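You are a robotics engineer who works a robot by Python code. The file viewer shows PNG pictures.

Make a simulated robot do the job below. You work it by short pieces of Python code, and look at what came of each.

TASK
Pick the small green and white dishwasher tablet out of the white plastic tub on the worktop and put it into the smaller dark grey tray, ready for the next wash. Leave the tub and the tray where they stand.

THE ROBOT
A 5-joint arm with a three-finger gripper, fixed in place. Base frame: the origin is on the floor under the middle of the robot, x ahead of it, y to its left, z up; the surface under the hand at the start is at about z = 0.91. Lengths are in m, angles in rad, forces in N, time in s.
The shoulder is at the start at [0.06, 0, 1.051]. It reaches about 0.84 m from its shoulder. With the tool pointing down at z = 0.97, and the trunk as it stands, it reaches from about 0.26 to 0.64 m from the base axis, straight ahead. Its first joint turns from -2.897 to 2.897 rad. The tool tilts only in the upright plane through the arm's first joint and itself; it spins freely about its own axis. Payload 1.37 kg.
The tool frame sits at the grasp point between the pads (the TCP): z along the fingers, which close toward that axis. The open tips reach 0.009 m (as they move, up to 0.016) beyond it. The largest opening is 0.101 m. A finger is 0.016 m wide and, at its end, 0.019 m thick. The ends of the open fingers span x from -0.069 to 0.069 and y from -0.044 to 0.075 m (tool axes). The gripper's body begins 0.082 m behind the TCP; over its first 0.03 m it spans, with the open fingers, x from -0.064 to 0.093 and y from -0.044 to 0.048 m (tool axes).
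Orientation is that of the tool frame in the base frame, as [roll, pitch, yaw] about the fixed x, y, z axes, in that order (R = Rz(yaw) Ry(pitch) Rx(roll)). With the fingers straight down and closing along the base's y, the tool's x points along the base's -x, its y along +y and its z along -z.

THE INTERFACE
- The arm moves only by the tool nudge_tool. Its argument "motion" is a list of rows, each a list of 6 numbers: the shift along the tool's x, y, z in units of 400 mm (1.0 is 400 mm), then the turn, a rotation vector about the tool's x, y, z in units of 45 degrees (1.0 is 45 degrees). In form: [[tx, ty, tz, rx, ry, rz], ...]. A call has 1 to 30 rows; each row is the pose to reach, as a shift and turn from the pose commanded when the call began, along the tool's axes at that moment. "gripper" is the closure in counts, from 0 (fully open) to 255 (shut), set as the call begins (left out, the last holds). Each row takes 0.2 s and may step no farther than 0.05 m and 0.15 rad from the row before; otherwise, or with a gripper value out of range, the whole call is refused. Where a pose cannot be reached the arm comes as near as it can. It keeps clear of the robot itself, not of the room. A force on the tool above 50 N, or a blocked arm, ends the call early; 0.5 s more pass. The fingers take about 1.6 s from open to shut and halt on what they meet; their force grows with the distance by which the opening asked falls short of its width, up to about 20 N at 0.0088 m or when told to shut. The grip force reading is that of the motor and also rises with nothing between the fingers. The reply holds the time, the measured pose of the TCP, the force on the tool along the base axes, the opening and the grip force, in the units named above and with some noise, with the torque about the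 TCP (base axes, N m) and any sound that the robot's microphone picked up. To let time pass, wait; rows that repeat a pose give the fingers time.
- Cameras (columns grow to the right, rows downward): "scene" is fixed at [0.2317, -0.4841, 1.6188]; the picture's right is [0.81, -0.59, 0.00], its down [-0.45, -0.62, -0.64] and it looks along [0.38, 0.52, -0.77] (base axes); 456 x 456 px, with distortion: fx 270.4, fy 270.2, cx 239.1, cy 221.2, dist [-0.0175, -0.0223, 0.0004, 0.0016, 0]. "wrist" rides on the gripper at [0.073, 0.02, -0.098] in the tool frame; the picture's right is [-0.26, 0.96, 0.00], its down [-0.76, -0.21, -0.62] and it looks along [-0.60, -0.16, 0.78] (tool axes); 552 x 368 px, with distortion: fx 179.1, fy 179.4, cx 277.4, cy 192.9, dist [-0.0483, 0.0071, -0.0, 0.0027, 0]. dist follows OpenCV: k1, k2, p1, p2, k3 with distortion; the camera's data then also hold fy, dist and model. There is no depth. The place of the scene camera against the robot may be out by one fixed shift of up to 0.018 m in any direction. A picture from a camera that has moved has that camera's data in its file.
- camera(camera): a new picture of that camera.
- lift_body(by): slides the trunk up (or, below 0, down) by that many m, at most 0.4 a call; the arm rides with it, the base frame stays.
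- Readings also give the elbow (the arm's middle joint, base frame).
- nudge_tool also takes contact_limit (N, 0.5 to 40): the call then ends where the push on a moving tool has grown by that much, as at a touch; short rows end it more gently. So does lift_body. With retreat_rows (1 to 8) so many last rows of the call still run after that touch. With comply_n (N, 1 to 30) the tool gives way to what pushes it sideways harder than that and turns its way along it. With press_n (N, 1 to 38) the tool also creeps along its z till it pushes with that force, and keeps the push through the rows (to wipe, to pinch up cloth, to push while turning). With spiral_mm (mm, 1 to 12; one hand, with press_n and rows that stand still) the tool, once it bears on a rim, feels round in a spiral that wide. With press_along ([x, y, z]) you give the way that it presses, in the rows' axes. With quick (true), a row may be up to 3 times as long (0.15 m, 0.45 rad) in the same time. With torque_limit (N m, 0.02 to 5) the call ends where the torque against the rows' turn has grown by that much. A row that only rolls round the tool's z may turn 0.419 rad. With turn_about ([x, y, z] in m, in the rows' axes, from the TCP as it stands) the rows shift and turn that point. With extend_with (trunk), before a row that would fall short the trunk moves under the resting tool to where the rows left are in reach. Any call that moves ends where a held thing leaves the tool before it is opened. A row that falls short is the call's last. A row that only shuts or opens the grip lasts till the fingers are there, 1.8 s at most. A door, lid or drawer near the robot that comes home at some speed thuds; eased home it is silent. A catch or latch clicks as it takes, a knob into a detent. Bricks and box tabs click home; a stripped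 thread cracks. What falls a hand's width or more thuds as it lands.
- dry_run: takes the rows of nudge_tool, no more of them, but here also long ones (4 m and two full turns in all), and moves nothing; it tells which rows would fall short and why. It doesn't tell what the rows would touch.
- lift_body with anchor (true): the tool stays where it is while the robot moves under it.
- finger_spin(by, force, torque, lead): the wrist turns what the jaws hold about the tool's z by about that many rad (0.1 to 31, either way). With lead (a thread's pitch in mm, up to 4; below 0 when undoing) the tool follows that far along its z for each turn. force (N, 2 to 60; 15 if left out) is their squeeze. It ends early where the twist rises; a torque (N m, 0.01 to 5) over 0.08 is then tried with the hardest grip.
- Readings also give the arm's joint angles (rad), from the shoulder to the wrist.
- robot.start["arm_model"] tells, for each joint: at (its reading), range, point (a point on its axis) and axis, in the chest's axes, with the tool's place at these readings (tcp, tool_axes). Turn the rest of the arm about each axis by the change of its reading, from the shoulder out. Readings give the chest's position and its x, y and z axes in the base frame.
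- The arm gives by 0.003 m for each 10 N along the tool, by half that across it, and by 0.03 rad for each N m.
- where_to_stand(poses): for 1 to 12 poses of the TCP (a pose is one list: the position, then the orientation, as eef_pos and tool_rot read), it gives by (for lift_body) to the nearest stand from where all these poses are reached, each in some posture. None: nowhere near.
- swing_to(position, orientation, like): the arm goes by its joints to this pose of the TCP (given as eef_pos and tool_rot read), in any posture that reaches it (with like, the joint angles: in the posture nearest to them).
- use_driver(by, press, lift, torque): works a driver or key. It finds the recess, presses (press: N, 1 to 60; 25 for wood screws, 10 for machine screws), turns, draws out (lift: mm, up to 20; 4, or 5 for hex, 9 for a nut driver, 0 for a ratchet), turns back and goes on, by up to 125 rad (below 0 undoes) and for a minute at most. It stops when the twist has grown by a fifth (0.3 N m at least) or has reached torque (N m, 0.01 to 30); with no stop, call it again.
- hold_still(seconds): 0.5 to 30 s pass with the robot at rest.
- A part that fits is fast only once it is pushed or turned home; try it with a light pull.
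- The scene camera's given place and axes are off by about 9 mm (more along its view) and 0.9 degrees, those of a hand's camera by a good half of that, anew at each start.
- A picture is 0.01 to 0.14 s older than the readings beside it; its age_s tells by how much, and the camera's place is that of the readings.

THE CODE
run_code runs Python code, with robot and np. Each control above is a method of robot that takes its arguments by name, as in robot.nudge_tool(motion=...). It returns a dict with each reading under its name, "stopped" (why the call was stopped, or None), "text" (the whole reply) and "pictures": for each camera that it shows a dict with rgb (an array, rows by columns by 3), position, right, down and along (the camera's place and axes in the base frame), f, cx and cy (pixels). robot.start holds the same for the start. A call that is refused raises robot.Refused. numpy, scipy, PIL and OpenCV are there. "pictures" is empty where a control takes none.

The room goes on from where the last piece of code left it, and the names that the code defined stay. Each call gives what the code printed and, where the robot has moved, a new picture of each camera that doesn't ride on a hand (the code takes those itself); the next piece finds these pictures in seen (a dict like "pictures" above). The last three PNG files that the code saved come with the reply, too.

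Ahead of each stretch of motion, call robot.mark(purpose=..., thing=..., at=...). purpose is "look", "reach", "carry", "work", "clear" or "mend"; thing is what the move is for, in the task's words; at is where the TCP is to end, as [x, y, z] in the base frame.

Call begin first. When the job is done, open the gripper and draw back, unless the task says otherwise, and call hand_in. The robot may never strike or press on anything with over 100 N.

Request:
begin()

```text
The code runs in /workdir/runs/start0.
clock: 0.0
eef_pos: [0.39, 0.1657, 1.206]
tool_rot: [-3.141, -0.002, -3.141]
wrist_force: [0.0, -0.3, -0.6]
wrist_torque: [-0.03, -0.01, -0.02]
grip_width: 0.0984
grasp_force: 0.1
joint angles: [-0.466, 0.237, 0.0, 1.204, 0.0, 1.7, 0.466]
elbow: [0.1634, 0.0528, 1.371]
trunk travel left (down, up): [-0.45, 0.14]
chest position: [-0.0008, 0.0006, 1.0514]
chest axes: [[1.0, 0.0, 0.0003], [0.0, 1.0, -0.0011], [-0.0003, 0.0011, 1.0]]
at 0 s; pictures: scene
```

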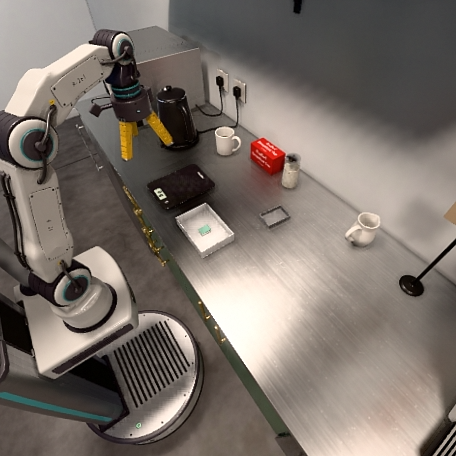

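```python
import cv2, json
from PIL import Image
print({k:v for k,v in robot.start.items() if k not in('pictures',)})
s=robot.camera(camera="scene")['pictures']['scene']
w=robot.camera(camera="wrist")['pictures']['wrist']
for p in (s,w): print({k:v for k,v in p.items() if k!='rgb'})
Image.fromarray(s['rgb'][140:290,140:320]).resize((1080,900),Image.BICUBIC).save('s.png')
Image.fromarray(w['rgb']).resize((1104,736),Image.BICUBIC).save('w.png')
```

```text
{'stopped': None, 'text': 'clock: 0.0\neef_pos: [0.39, 0.1657, 1.206]\ntool_rot: [-3.141, -0.002, -3.141]\nwrist_force: [0.0, -0.3, -0.6]\nwrist_torque: [-0.03, -0.01, -0.02]\ngrip_width: 0.0984\ngrasp_force: 0.1\njoint angles: [-0.466, 0.237, 0.0, 1.204, 0.0, 1.7, 0.466]\nelbow: [0.1634, 0.0528, 1.371]\ntrunk travel left (down, up): [-0.45, 0.14]\nchest position: [-0.0008, 0.0006, 1.0514]\nchest axes: [[1.0, 0.0, 0.0003], [0.0, 1.0, -0.0011], [-0.0003, 0.0011, 1.0]]', 'clock': 0.0, 'eef_pos': [0.39, 0.1657, 1.206], 'tool_rot': [-3.141, -0.002, -3.141], 'wrist_force': [0.0, -0.3, -0.6], 'wrist_torque': [-0.03, -0.01, -0.02], 'grip_width': 0.0984, 'grasp_force': 0.1, 'joint angles': [-0.466, 0.237, 0.0, 1.204, 0.0, 1.7, 0.466], 'elbow': [0.1634, 0.0528, 1.371], 'trunk travel left (down, up)': [-0.45, 0.14], 'chest position': [-0.0008, 0.0006, 1.0514], 'chest axes': [[1.0, 0.0, 0.0003], [0.0, 1.0, -0.0011], [-0.0003, 0.0011, 1.0]], 'arm_model': {'at': [-0.466, 0.23824, 0.0, 1.2034, 0.0, 1.69978, 0.466], 'range': [[-2.86234, 2.86234], [-1.46608, 2.05949], [0.0, 0.0], [0.03491, 2.56563], [0.0, 0.0], [-2.00713, 2.00713], [-3.00197, 3.00197]], 'point': [[0.0603, -0.001, -0.1563], [0.0603, -0.0011, 0.0001], [0.0817, 0.0095, 0.0985], [0.162, 0.0496, 0.32], [0.2327, 0.0851, 0.3656], [0.3912, 0.1648, 0.3887], [0.3912, 0.1649, 0.3187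]], 'axis': [[-0.0003, 0.0011, -1.0], [-0.4493, 0.8934, 0.0011], [0.0, 0.0, 0.0], [-0.4493, 0.8934, 0.0011], [0.0, 0.0, 0.0], [-0.4493, 0.8934, 0.0011], [-0.0003, 0.0011, -1.0]], 'slides': [False, False, False, False, False, False, False], 'tcp': [0.3912, 0.1651, 0.1538], 'tool_axes': [[-1.0, 0.0, 0.0003], [0.0, 1.0, 0.0011], [-0.0003, 0.0011, -1.0]]}}
{'position': array([ 0.2317, -0.4841,  1.6188]), 'right': array([ 0.8066, -0.5912,  0.    ]), 'down': array([-0.4543, -0.6198, -0.6399]), 'along': array([ 0.3783,  0.5161, -0.7685]), 'f': 270.4, 'cx': 239.1, 'cy': 221.2, 'fy': 270.2, 'dist': array([-0.0175, -0.0223,  0.0004,  0.0016,  0.    ]), 'model': 'radial', 'age_s': 0.034}
{'position': array([0.319 , 0.1885, 1.3039]), 'right': array([ 0.2649,  0.9643, -0.0012]), 'down': array([ 0.7558, -0.2068,  0.6213]), 'along': array([ 0.5988, -0.1655, -0.7836]), 'f': 179.1, 'cx': 277.4, 'cy': 192.9, 'fy': 179.4, 'dist': array([-0.0483,  0.0071, -0.    ,  0.0027,  0.    ]), 'model': 'radial', 'age_s': 0.046}
at 0 s; pictures: s.png, w.png
```

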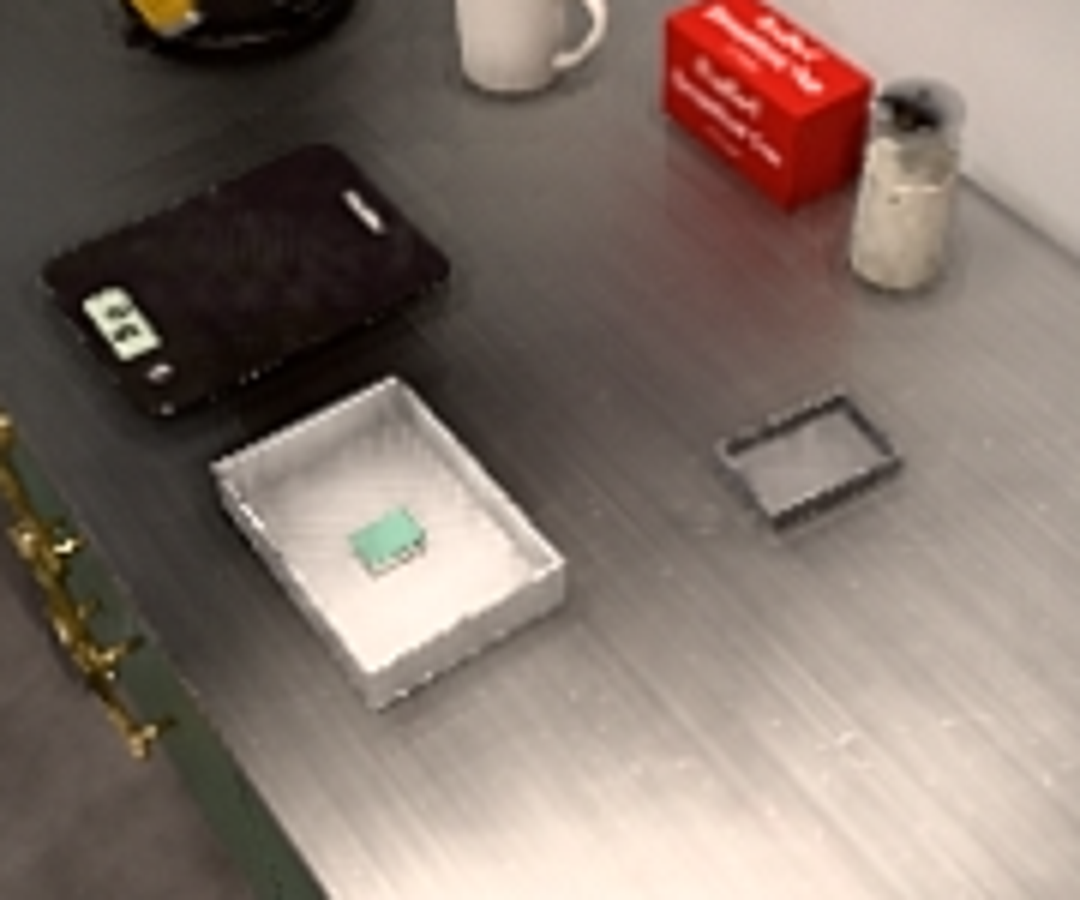

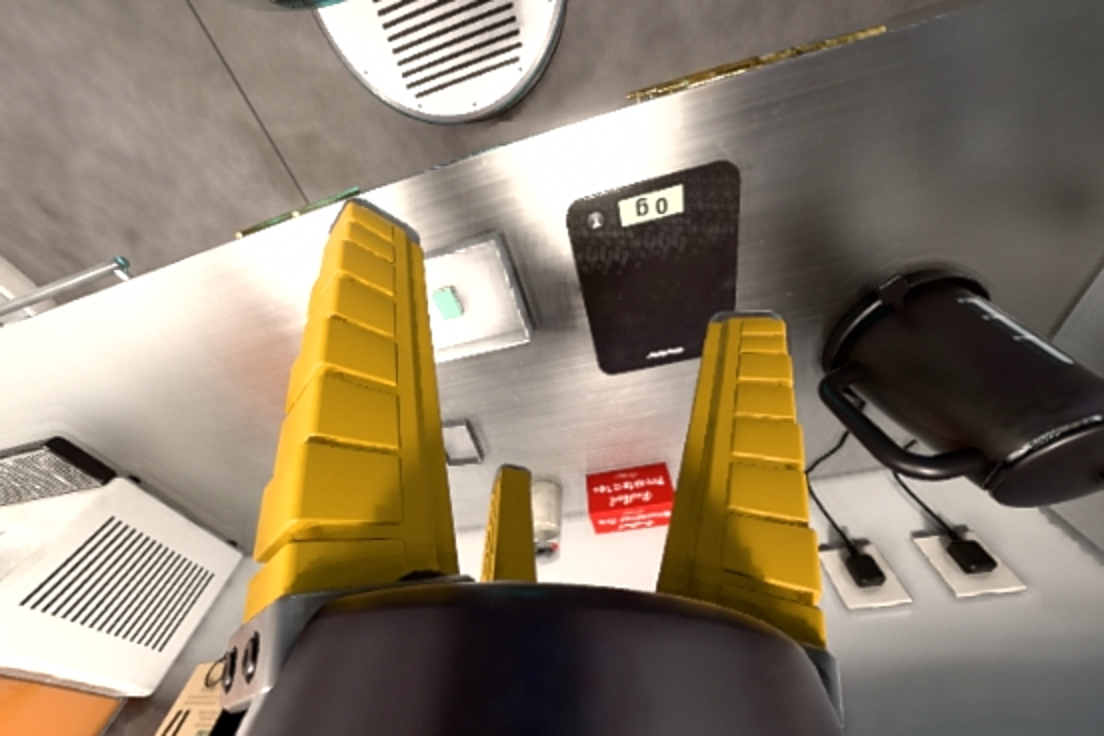

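```python
def ray(p,u,v):
    K=np.array([[p['f'],0,p['cx']],[0,p['fy'],p['cy']],[0,0,1]])
    x,y=cv2.undistortPoints(np.array([[[u,v]]],float),K,np.array(p['dist'],float))[0,0]
    d=p['right']*x+p['down']*y+p['along']
    return np.array(p['position']),d/np.linalg.norm(d)
def onz(p,u,v,z):
    o,d=ray(p,u,v); return o+d*(z-o[2])/d[2]
def tri(*rs):
    A=np.zeros((3,3));b=np.zeros(3)
    for o,d in rs:
        M=np.eye(3)-np.outer(d,d);A+=M;b+=M@o
    X=np.linalg.solve(A,b)
    return X,[np.linalg.norm(np.cross(X-o,d)) for o,d in rs]
def proj(p,X):
    X=np.atleast_2d(X)-p['position']
    c=np.stack([X@p['right'],X@p['down'],X@p['along']],1)
    K=np.array([[p['f'],0,p['cx']],[0,p['fy'],p['cy']],[0,0,1]])
    return cv2.projectPoints(c,np.zeros(3),np.zeros(3),K,np.array(p['dist'],float))[0][:,0]
def crop(p,x0,y0,x1,y1,k,name):
    Image.fromarray(p['rgb'][y0:y1,x0:x1]).resize(((x1-x0)*k,(y1-y0)*k),Image.BICUBIC).save(name)
S=lambda a,b:(140+(a+.5)/6-.5,140+(b+.5)/6-.5)
crop(w,200,100,290,250,7,'w.png')
crop(s,170,195,240,265,14,'s.png')
np.set_printoptions(precision=4,suppress=True)
print('tablet',tri(ray(s,*S(388,535)),ray(w,223.5,151.5)))
for n,q in dict(tubA=(213,467),tubB=(393,379),tubC=(563,562),tubD=(370,675)).items(): print(n,onz(s,*S(*q),0.95))
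for n,q in dict(tubDb=(376,708),tubCb=(564,603)).items(): print(n,onz(s,*S(*q),0.91))
for n,q in dict(tA=(718,447),tB=(843,396),tC=(902,457),tD=(778,520)).items(): print(n,onz(s,*S(*q),0.925))
```

```text
tablet (array([0.46  , 0.0215, 0.9268]), [np.float64(0.0017512139457235155), np.float64(0.0017512139457234606)])
tubA [0.4019 0.1016 0.95  ]
tubB [0.5157 0.0999 0.95  ]
tubC [ 0.5179 -0.0638  0.95  ]
tubD [ 0.4012 -0.0645  0.95  ]
tubDb [ 0.4033 -0.0585  0.91  ]
tubCb [ 0.5194 -0.0615  0.91  ]
tA [ 0.6474 -0.0333  0.925 ]
tB [ 0.7313 -0.0456  0.925 ]
tC [ 0.7266 -0.1007  0.925 ]
tD [ 0.6404 -0.0942  0.925 ]
at 0 s; pictures: w.png, s.png
```

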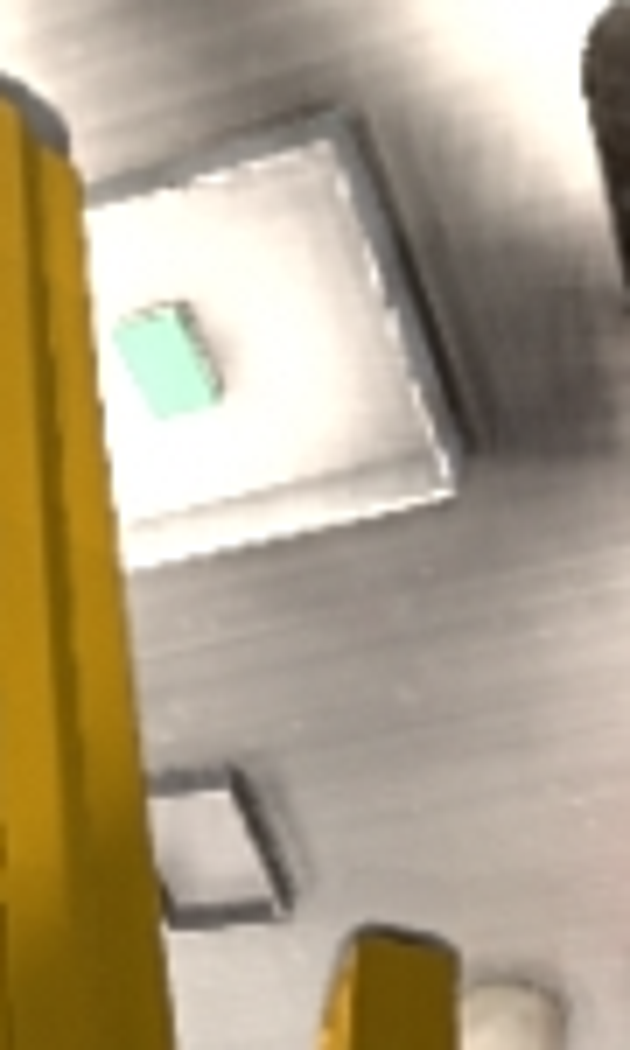

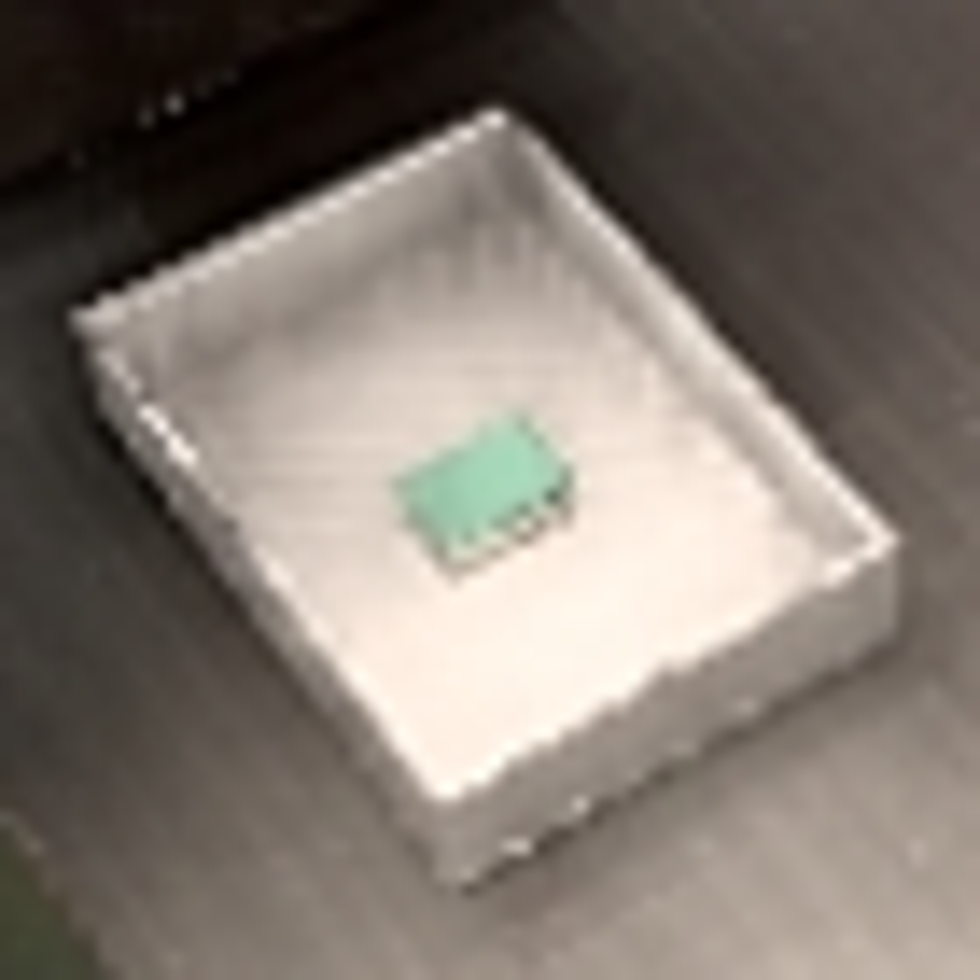

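```python
S2=lambda a,b:(170+(a+.5)/14-.5,195+(b+.5)/14-.5)
W2=lambda a,b:(200+(a+.5)/7-.5,100+(b+.5)/7-.5)
sc=[(390,487),(520,410),(577,472),(445,550)]
wc=[(170,308),(220,398),(165,420),(113,328)]
for a,b in zip(sc,wc):
    print(onz(s,*S2(*a),0.927),onz(w,*W2(*b),0.927),tri(ray(s,*S2(*a)),ray(w,*W2(*b))))
print('tubA',tri(ray(s,*S2(75,320)),ray(w,*W2(330,143))))
print('tubB',tri(ray(s,*S2(497,112)),ray(w,*W2(455,492))))
print('trayA',tri(ray(s,*S(718,447)),ray(w,*W2(232,772))))
print('trayB',tri(ray(s,*S(843,396)),ray(w,*W2(287,920))))
from scipy.spatial.transform import Rotation as Rot
for P in ([0.686,-0.068,0.93],[0.686,-0.068,0.98]):
    print(robot.where_to_stand(poses=[P+[np.pi,0,np.pi]])['text'])
print(robot.where_to_stand(poses=[[0.46,0.021,0.925,np.pi,0,np.pi],[0.46,0.021,1.0,np.pi,0,np.pi],[0.686,-0.068,0.93,np.pi,0,np.pi],[0.686,-0.068,1.0,np.pi,0,np.pi]])['text'])
```

```text
[0.4425 0.0329 0.927 ] [0.4408 0.0309 0.927 ] (array([0.4412, 0.0315, 0.9287]), [np.float64(0.0008360776184517162), np.float64(0.000836077618451554)])
[0.4791 0.0347 0.927 ] [0.4742 0.0333 0.927 ] (array([0.4764, 0.0334, 0.9278]), [np.float64(0.002320660876154836), np.float64(0.002320660876154844)])
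[0.48  0.011 0.927] [0.4767 0.0119 0.927 ] (array([0.4787, 0.0112, 0.926 ]), [np.float64(0.00152096067196318), np.float64(0.0015209606719634716)])
[0.4433 0.0096 0.927 ] [0.4419 0.0101 0.927 ] (array([0.4428, 0.0098, 0.9265]), [np.float64(0.0006678341617934509), np.float64(0.000667834161793283)])
tubA (array([0.402 , 0.1036, 0.9483]), [np.float64(7.096530482173787e-05), np.float64(7.096530482181076e-05)])
tubB (array([0.5174, 0.1027, 0.9481]), [np.float64(0.0004229251885765354), np.float64(0.000422925188576692)])
trayA (array([ 0.6416, -0.0359,  0.9249]), [np.float64(0.005075705200876766), np.float64(0.0050757052008768766)])
trayB (array([ 0.7279, -0.0481,  0.928 ]), [np.float64(0.0010250961470900082), np.float64(0.0010250961470901565)])
by: None
by: None
by: None
at 0 s; pictures: scene
```

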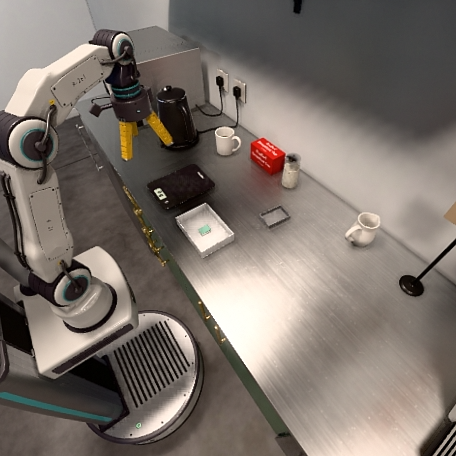

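```python
def avg(cam,n=8):
    ps=[robot.camera(camera=cam)['pictures'][cam] for _ in range(n)]
    p=dict(ps[-1]); p['rgb']=np.mean([q['rgb'].astype(float) for q in ps],0).round().astype(np.uint8)
    for k in('position','right','down','along'): p[k]=np.mean([q[k] for q in ps],0)
    return p
s0=avg('scene'); w0=avg('wrist')
crop(s0,252,198,298,234,22,'s.png')
crop(w0,212,200,252,242,22,'w.png')
crop(s0,100,85,190,175,10,'g.png')
def Rtool(yaw,tilt,P):
    # tool down, yawed, leaning outward by tilt in the arm's plane
    az=np.arctan2(P[1]+0.0004,P[0]-0.0595)
    R0=Rot.from_euler('z',yaw)*Rot.from_matrix(np.diag([-1.,1,-1]))
    ax=np.array([np.sin(az),-np.cos(az),0])
    return Rot.from_rotvec(ax*tilt)*R0
for t in (8,10,12,14,16):
    P=[0.686,-0.068,0.94]
    R=Rtool(-0.1,np.radians(t),P)
    print(t,R.as_matrix()[:,2],robot.where_to_stand(poses=[P+list(R.as_euler('xyz'))])['text'],robot.where_to_stand(poses=[[0.686,-0.068,0.98]+list(R.as_euler('xyz'))])['text'])
```

```text
8 [ 0.1384 -0.0149 -0.9903] by: None by: None
10 [ 0.1726 -0.0186 -0.9848] by: None by: None
12 [ 0.2067 -0.0223 -0.9781] by: None by: None
14 [ 0.2405 -0.026  -0.9703] by: 0.1 by: None
16 [ 0.274  -0.0296 -0.9613] by: 0.1 by: 0.1
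at 0 s; pictures: scene, s.png, w.png, g.png
```

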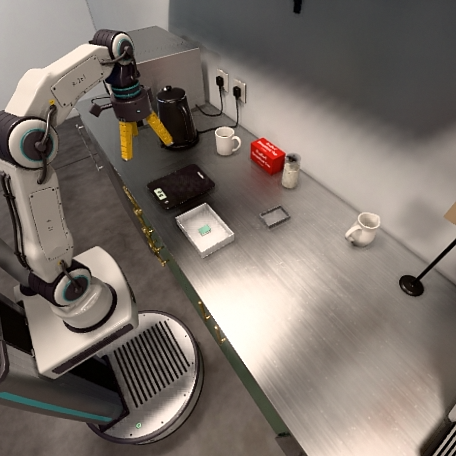

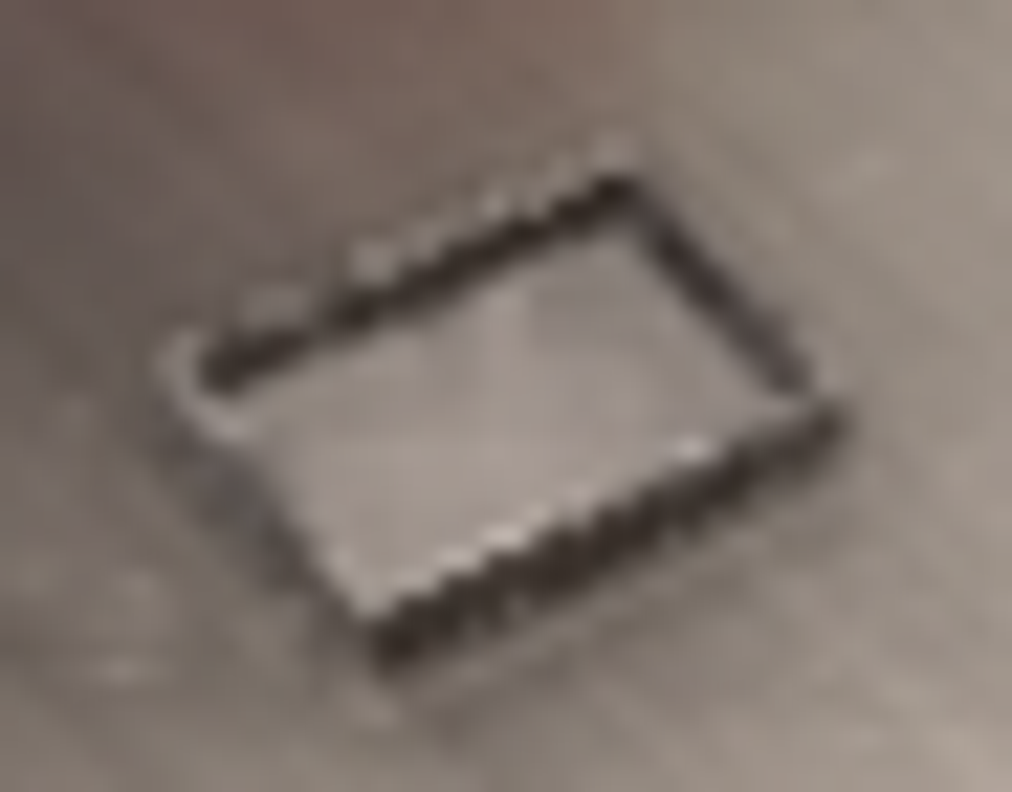

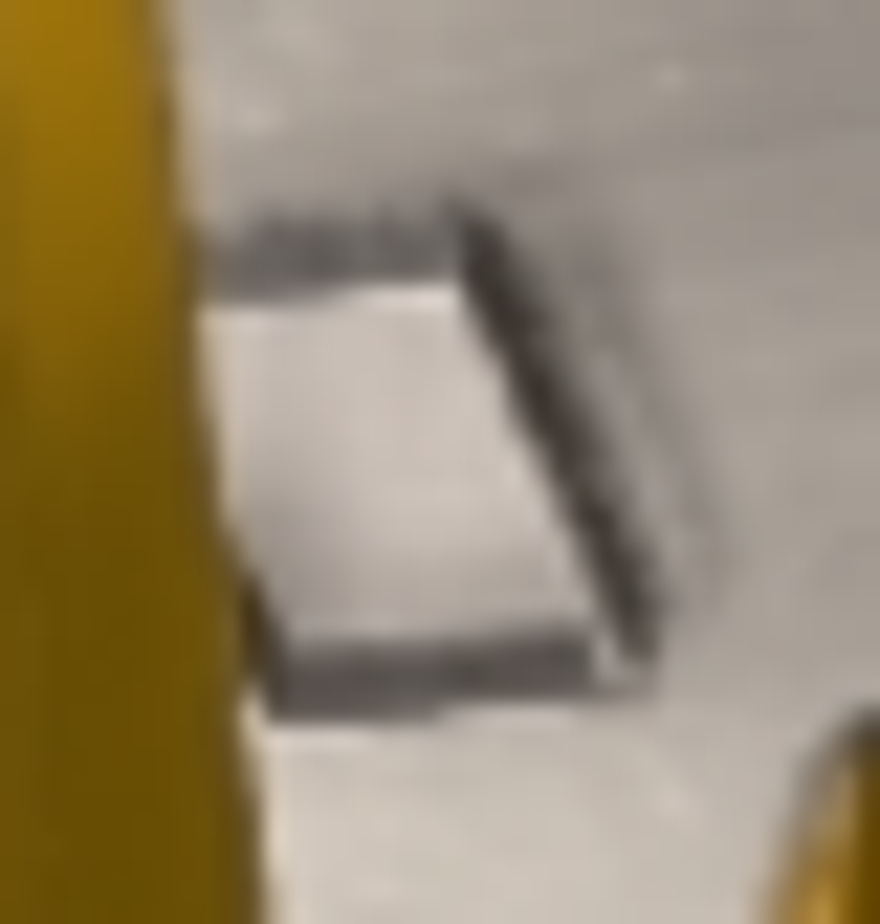

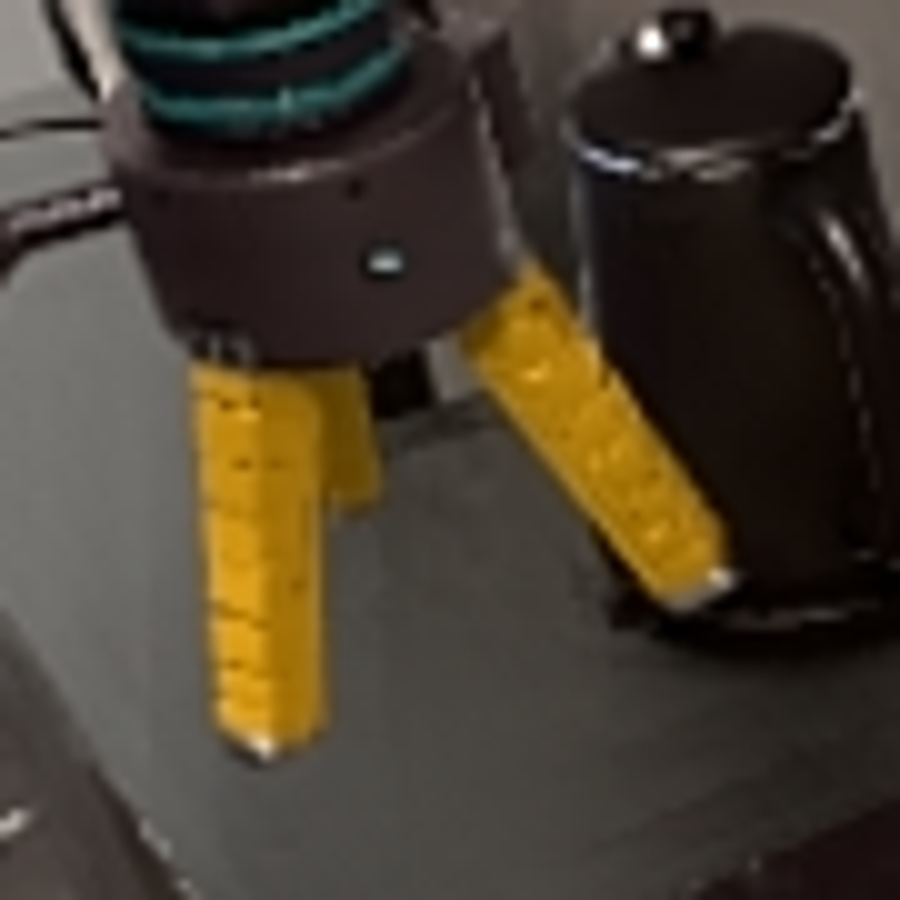

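```python
S3=lambda a,b:(252+(a+.5)/22-.5,198+(b+.5)/22-.5)
W3=lambda a,b:(212+(a+.5)/22-.5,200+(b+.5)/22-.5)
for n,q in dict(A=(165,355),B=(625,155),C=(840,392),D=(370,622)).items(): print(n,onz(s0,*S3(*q),0.925))
print('Db',onz(s0,*S3(382,672),0.91))
for n,q in dict(A=(462,285),B=(630,690),C=(268,722)).items(): print(n,onz(w0,*W3(*q),0.925))
print('Ab',onz(w0,*W3(470,205),0.91))
cmdP=np.array(robot.start['eef_pos']); cmdR=Rot.from_euler('xyz',robot.start['tool_rot'])
def row(P,R,P0=None,R0=None):
    P0=cmdP if P0 is None else P0; R0=cmdR if R0 is None else R0
    return list(R0.inv().apply(np.array(P)-P0)/0.4)+list((R0.inv()*R).as_rotvec()/(np.pi/4))
for t in (10,12,13,14,15,16,18,20):
  for z in (0.94,0.97):
    P=[0.686,-0.068,z]
    R=Rtool(-0.1,np.radians(t),P)
    print(t,z,robot.dry_run(motion=[row(P,R)])['text'])
```

```text
A [ 0.648  -0.0313  0.925 ]
B [ 0.7342 -0.0416  0.925 ]
C [ 0.7273 -0.0989  0.925 ]
D [ 0.6392 -0.0909  0.925 ]
Db [ 0.6432 -0.091   0.91  ]
A [ 0.6448 -0.04    0.925 ]
B [ 0.7288 -0.0509  0.925 ]
C [ 0.7218 -0.1069  0.925 ]
Ab [ 0.6438 -0.0415  0.91  ]
10 0.94 every row is in reach
10 0.97 would fall short: row 1 (row 1: the arm is stretched; short by 0.008 m and 0.0 rad; the last pose is in reach with the trunk moved by 0.05 m; with extend_with the robot looks for a place from which the rows are in reach)
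12 0.94 every row is in reach
12 0.97 every row is in reach
13 0.94 every row is in reach
13 0.97 every row is in reach
14 0.94 every row is in reach
14 0.97 every row is in reach
15 0.94 every row is in reach
15 0.97 every row is in reach
16 0.94 every row is in reach
16 0.97 every row is in reach
18 0.94 every row is in reach
18 0.97 every row is in reach
20 0.94 every row is in reach
20 0.97 every row is in reach
at 0 s; pictures: scene
```

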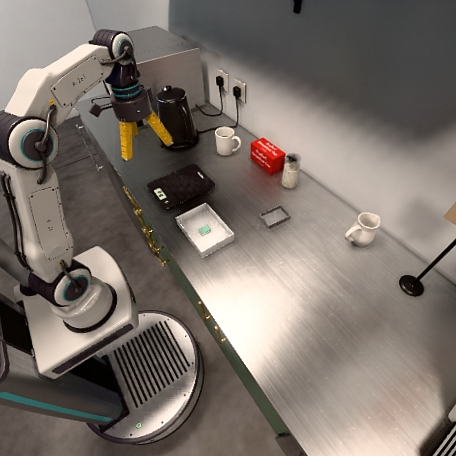

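```python
from scipy.spatial.transform import Slerp
def go(poses,**kw):
    global cmdP,cmdR
    r=robot.nudge_tool(motion=[row(P,R) for P,R in poses],**kw)
    if r['stopped'] is None: cmdP,cmdR=np.array(poses[-1][0]),poses[-1][1]
    else: cmdP,cmdR=np.array(r['eef_pos']),Rot.from_euler('xyz',r['tool_rot'])
    print(r['text']); return r
def bez(pts,t):
    pts=[np.array(p,float) for p in pts]
    while len(pts)>1: pts=[a*(1-t)+b*t for a,b in zip(pts,pts[1:])]
    return pts[0]
ease=lambda t:0.5-0.5*np.cos(np.pi*t)
G=np.array([0.460,0.015,1.0])
ps=[]
N=11
for i in range(1,N+1):
    t=ease(i/N); P=bez([cmdP,[G[0],G[1],1.10],G],t); ps.append((P,Rtool(0.045*t,0,P)))
print(np.linalg.norm(np.diff([cmdP]+[p for p,_ in ps],axis=0),axis=1))
robot.mark(purpose="reach",thing="dishwasher tablet",at=[0.460,0.015,0.932])
r=go(ps,gripper=110)
w1=avg('wrist'); s1=avg('scene')
Image.fromarray(w1['rgb']).resize((1104,736),Image.BICUBIC).save('w.png')
crop(s1,150,130,270,270,7,'s.png')
print({k:v for k,v in w1.items() if k!='rgb'})
```

```text
[0.0079 0.0225 0.0334 0.0395 0.0406 0.0377 0.0323 0.026  0.0192 0.0119
 0.0041]
clock: 2.6
eef_pos: [0.4612, 0.0161, 0.9985]
tool_rot: [3.142, 0.0, -3.103]
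wrist_force: [0.7, 0.6, -0.2]
wrist_torque: [0.03, -0.03, 0.01]
grip_width: 0.0571
grasp_force: 2.1
joint angles: [-0.038, 0.394, 0.0, 1.758, 0.0, 0.99, 0.0]
elbow: [0.2251, 0.006, 1.3469]
joints allow a turn about the tool's z of: [2.967, -2.967]
trunk travel left (down, up): [-0.45, 0.14]
chest position: [-0.0005, 0.0002, 1.0514]
chest axes: [[1.0, 0.0, 0.0001], [0.0, 1.0, -0.0008], [-0.0001, 0.0008, 1.0]]
{'position': array([0.3869, 0.0349, 1.0971]), 'right': array([ 0.2259,  0.9742, -0.0027]), 'down': array([ 0.7633, -0.1753,  0.6218]), 'along': array([ 0.6052, -0.1426, -0.7832]), 'f': 179.1, 'cx': 277.4, 'cy': 192.9, 'fy': 179.4, 'dist': array([-0.0483,  0.0071, -0.    ,  0.0027,  0.    ]), 'model': 'radial', 'age_s': 0.017}
at 3 s; pictures: scene, w.png, s.png
```

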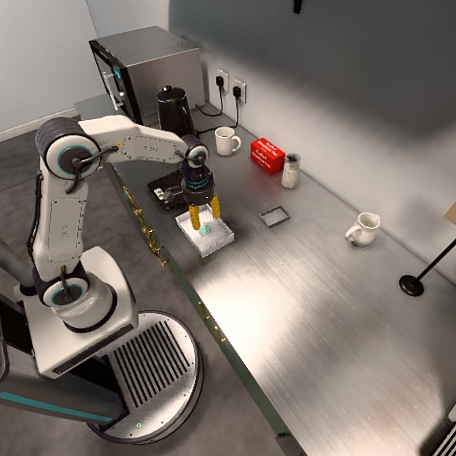

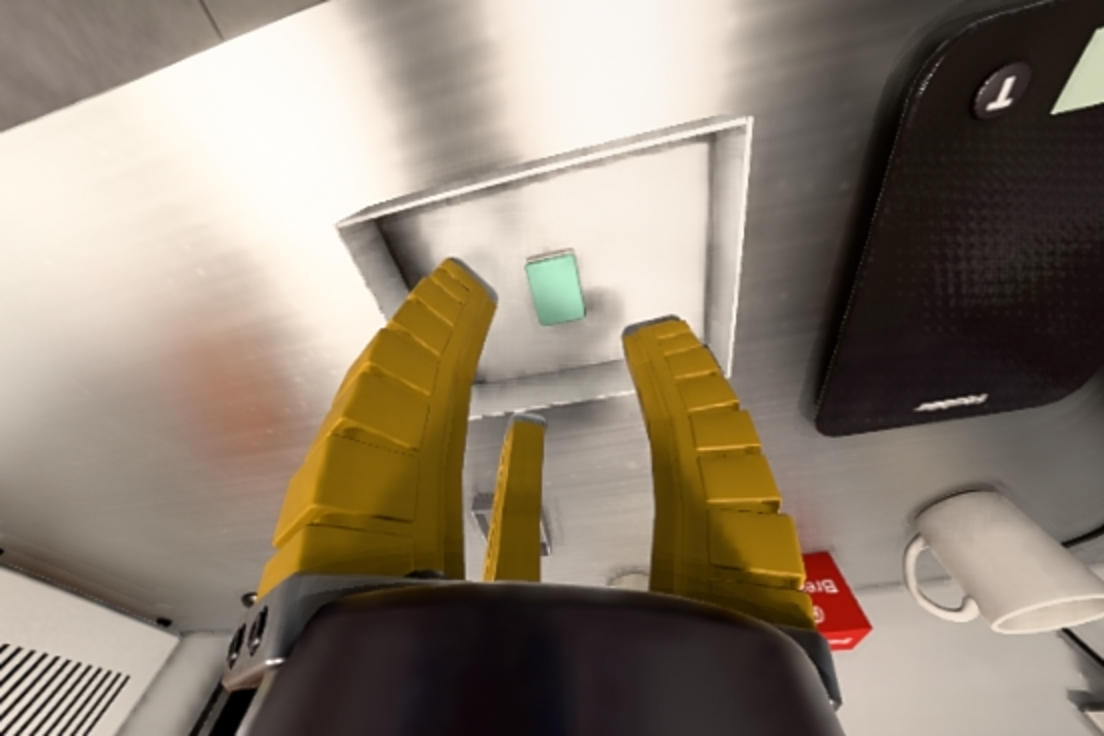

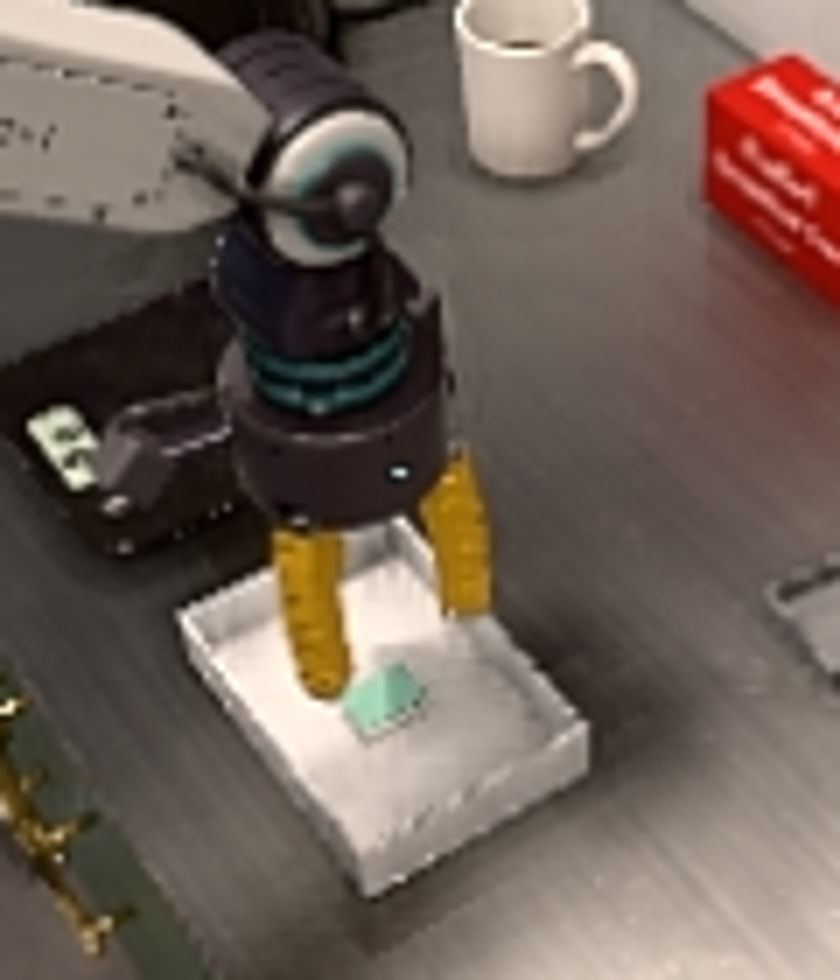

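```python
crop(w1,250,112,305,172,16,'w.png')
crop(w1,160,50,390,225,5,'w2.png')
crop(s1,180,195,235,245,18,'s.png')
```

```text
at 3 s; pictures: w.png, w2.png, s.png
```

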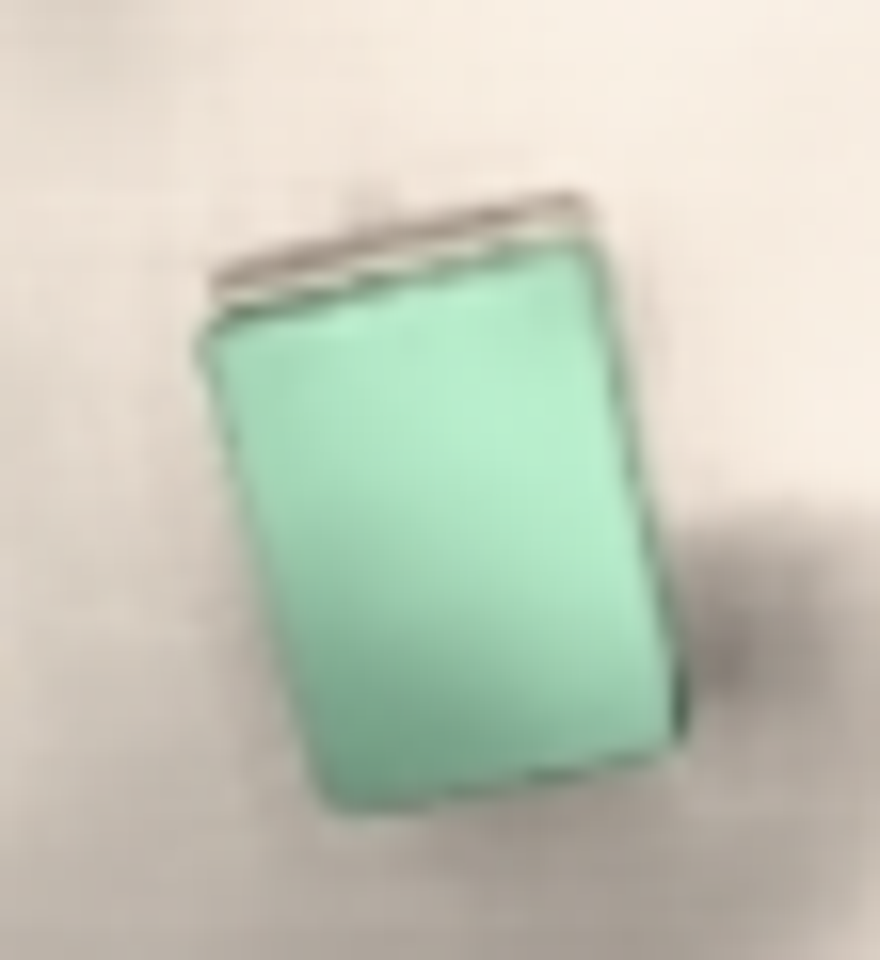

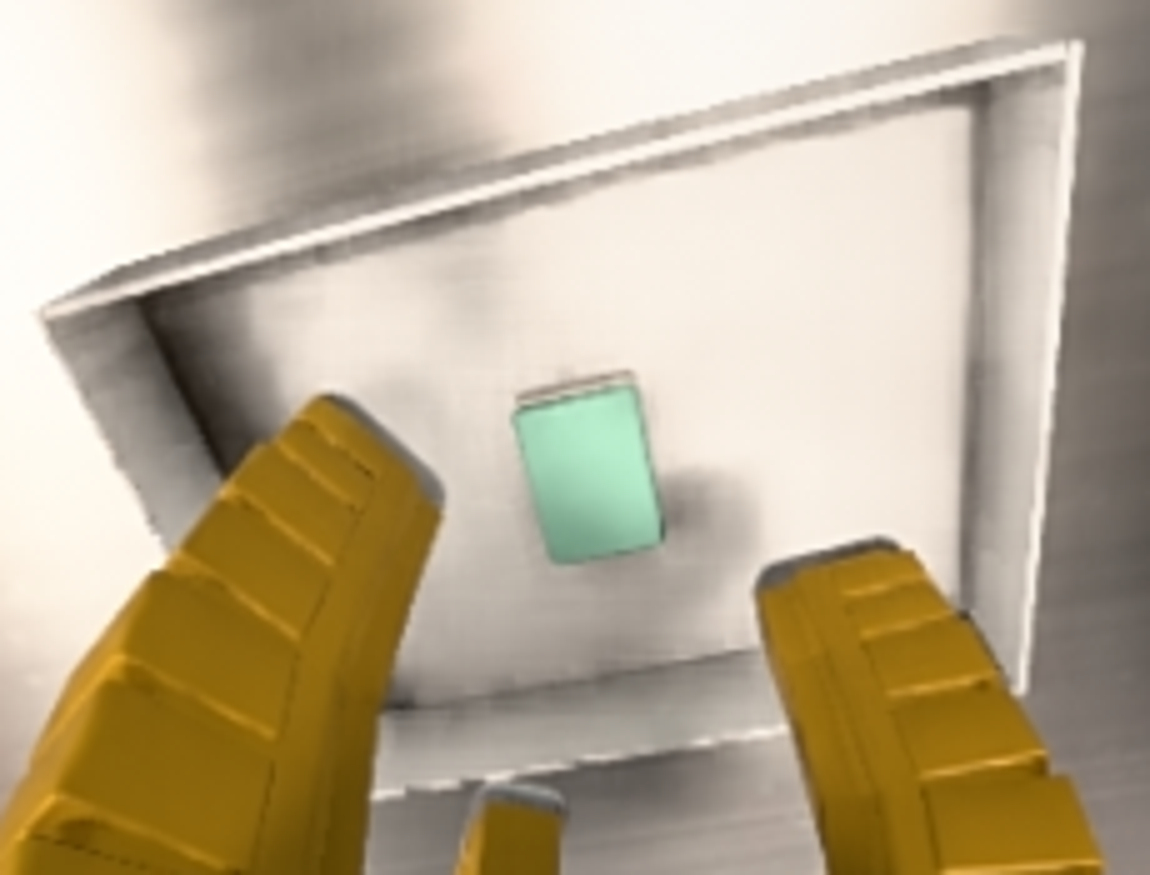

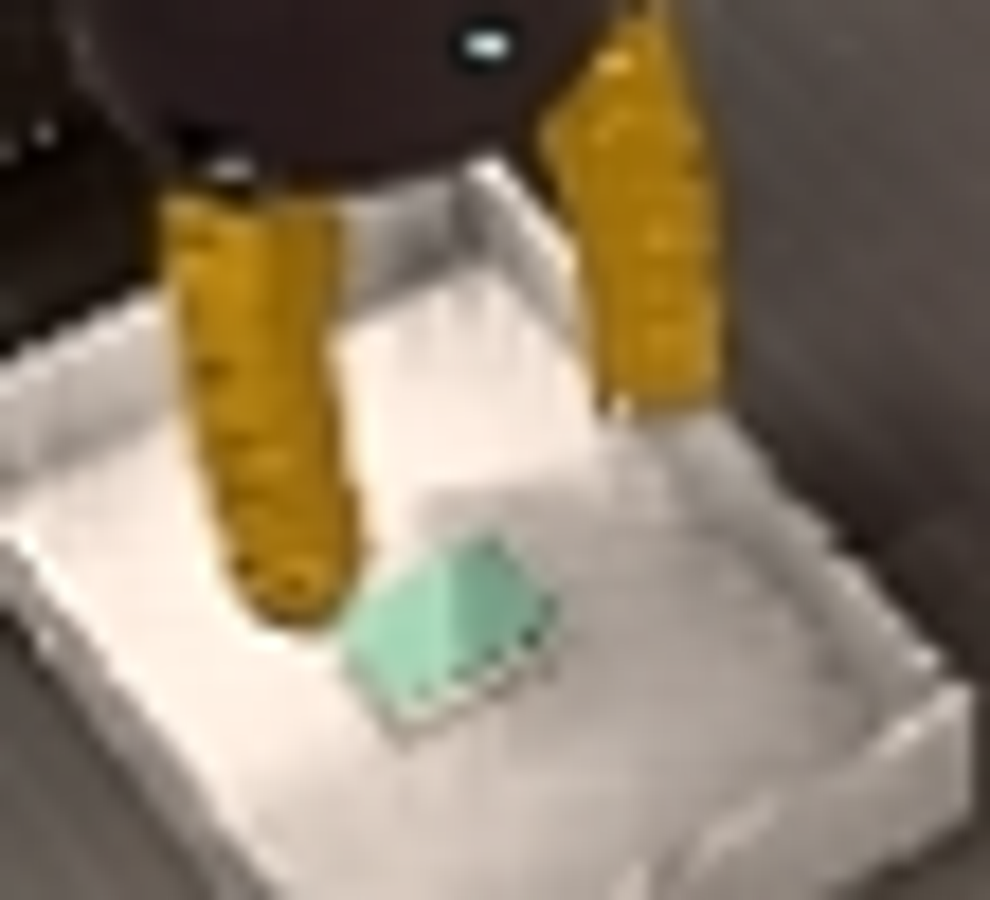

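```python
W4=lambda a,b:(250+(a+.5)/16-.5,112+(b+.5)/16-.5)
W5=lambda a,b:(160+(a+.5)/5-.5,50+(b+.5)/5-.5)
w1c=[(598,238),(688,750),(328,828),(192,332)]
for a,b,c in zip(sc,wc,w1c):
    print(onz(w1,*W4(*c),0.926),tri(ray(w1,*W4(*c)),ray(w,*W2(*b)))[0],tri(ray(w1,*W4(*c)),ray(s,*S2(*a)))[0])
print('tubA',tri(ray(w1,*W5(1082,42)),ray(w,*W2(330,143))),tri(ray(w1,*W5(1082,42)),ray(s,*S2(75,320))))
print('tubB',tri(ray(w1,*W5(1026,694)),ray(w,*W2(455,492))),tri(ray(w1,*W5(1026,694)),ray(s,*S2(497,112))))
print('tubD',tri(ray(w1,*W5(38,315)),ray(s,*S2(440,800))))
for z in (0.905,0.91,0.913,0.916):
    print(z,'tab bottom',onz(w1,*W4(585,198),z),onz(w1,*W4(212,285),z),'floor far edge',onz(w1,*W5(750,648),z),onz(w1,*W5(430,708),z),'left edge',onz(w1,*W5(972,150),z))
print('rim far',onz(w1,*W5(750,735),0.948),onz(w1,*W5(430,790),0.948),'rim left',onz(w1,*W5(1068,100),0.948))
# fingertips in tool frame
Pm=np.array(r['eef_pos']);Rm=Rot.from_euler('xyz',r['tool_rot'])
for q in [(325,395),(443,490),(757,585),(890,538),(485,788),(565,795)]:
    print(q,[Rm.inv().apply(onz(w1,*W5(*q),Pm[2]-d)-Pm) for d in (0.012,0.016)])
```

```text
[0.4429 0.0306 0.926 ] [0.4418 0.0306 0.9266] [0.4416 0.0307 0.93  ]
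[0.4773 0.0299 0.926 ] [0.4783 0.0301 0.9211] [0.4759 0.0303 0.9319]
[0.4776 0.0052 0.926 ] [0.4856 0.0026 0.9086] [0.4763 0.0064 0.9322]
[0.4429 0.0056 0.926 ] [0.4469 0.0034 0.9128] [0.4416 0.0065 0.9312]
tubA (array([0.4037, 0.102 , 0.9416]), [np.float64(0.0001198168805023299), np.float64(0.00011981688050228547)]) (array([0.401 , 0.096 , 0.9563]), [np.float64(0.0012632596672748889), np.float64(0.0012632596672749734)])
tubB (array([0.5217, 0.1011, 0.9418]), [np.float64(0.00033421533421340403), np.float64(0.00033421533421363367)]) (array([0.5141, 0.0974, 0.9526]), [np.float64(0.0011617214171546315), np.float64(0.0011617214171546855)])
tubD (array([ 0.4021, -0.0609,  0.9469]), [np.float64(0.00010914398120674489), np.float64(0.00010914398120686426)])
0.905 tab bottom [0.447  0.0297 0.905 ] [0.447  0.0042 0.905 ] floor far edge [0.5227 0.0455 0.905 ] [ 0.5228 -0.0417  0.905 ] left edge [0.4208 0.099  0.905 ]
0.91 tab bottom [0.4455 0.0299 0.91  ] [0.4454 0.005  0.91  ] floor far edge [0.5191 0.0453 0.91  ] [ 0.5192 -0.0397  0.91  ] left edge [0.42   0.0974 0.91  ]
0.913 tab bottom [0.4445 0.03   0.913 ] [0.4445 0.0055 0.913 ] floor far edge [0.517  0.0451 0.913 ] [ 0.5171 -0.0385  0.913 ] left edge [0.4194 0.0964 0.913 ]
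0.916 tab bottom [0.4436 0.03   0.916 ] [0.4435 0.006  0.916 ] floor far edge [0.5149 0.0449 0.916 ] [ 0.515  -0.0373  0.916 ] left edge [0.4189 0.0954 0.916 ]
rim far [0.5149 0.0405 0.948 ] [ 0.5148 -0.0325  0.948 ] rim left [0.4097 0.0978 0.948 ]
(325, 395) [array([ 0.0465, -0.02  ,  0.012 ]), array([ 0.0455, -0.0216,  0.016 ])]
(443, 490) [array([ 0.0307, -0.0104,  0.012 ]), array([ 0.0292, -0.0115,  0.016 ])]
(757, 585) [array([0.0056, 0.0274, 0.012 ]), array([0.0031, 0.0276, 0.016 ])]
(890, 538) [array([0.0082, 0.0461, 0.012 ]), array([0.0058, 0.047 , 0.016 ])]
(485, 788) [array([-0.0214, -0.0228,  0.012 ]), array([-0.0248, -0.0244,  0.016 ])]
(565, 795) [array([-0.0264, -0.0102,  0.012 ]), array([-0.03  , -0.0113,  0.016 ])]
at 3 s; pictures: none, as the robot has not moved
```

```python
def ontoolx(p,u,v,x,Pm,Rm):
    o,d=ray(p,u,v); o=Rm.inv().apply(o-Pm); d=Rm.inv().apply(d); return o+d*(x-o[0])/d[0]
for q in [(890,538),(918,557),(965,615),(1005,672),(1045,755),(1075,775),(1100,860),(757,585),(790,720),(825,860)]:
    print(q,ontoolx(w1,*W5(*q),0.008,Pm,Rm))
crop(w0,195,105,280,190,12,'w.png')
crop(w0,275,70,385,195,8,'w2.png')
crop(w1,400,0,552,230,4,'w3.png')
```

```text
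(890, 538) [0.008  0.0462 0.0123]
(918, 557) [0.008  0.0481 0.0059]
(965, 615) [ 0.008   0.0494 -0.0089]
(1005, 672) [ 0.008   0.0499 -0.0206]
(1045, 755) [ 0.008   0.049  -0.0339]
(1075, 775) [ 0.008   0.0505 -0.0372]
(1100, 860) [ 0.008   0.0485 -0.0473]
(757, 585) [0.008  0.0272 0.008 ]
(790, 720) [ 0.008   0.0266 -0.0212]
(825, 860) [ 0.008   0.0263 -0.0419]
at 3 s; pictures: w.png, w2.png, w3.png
```

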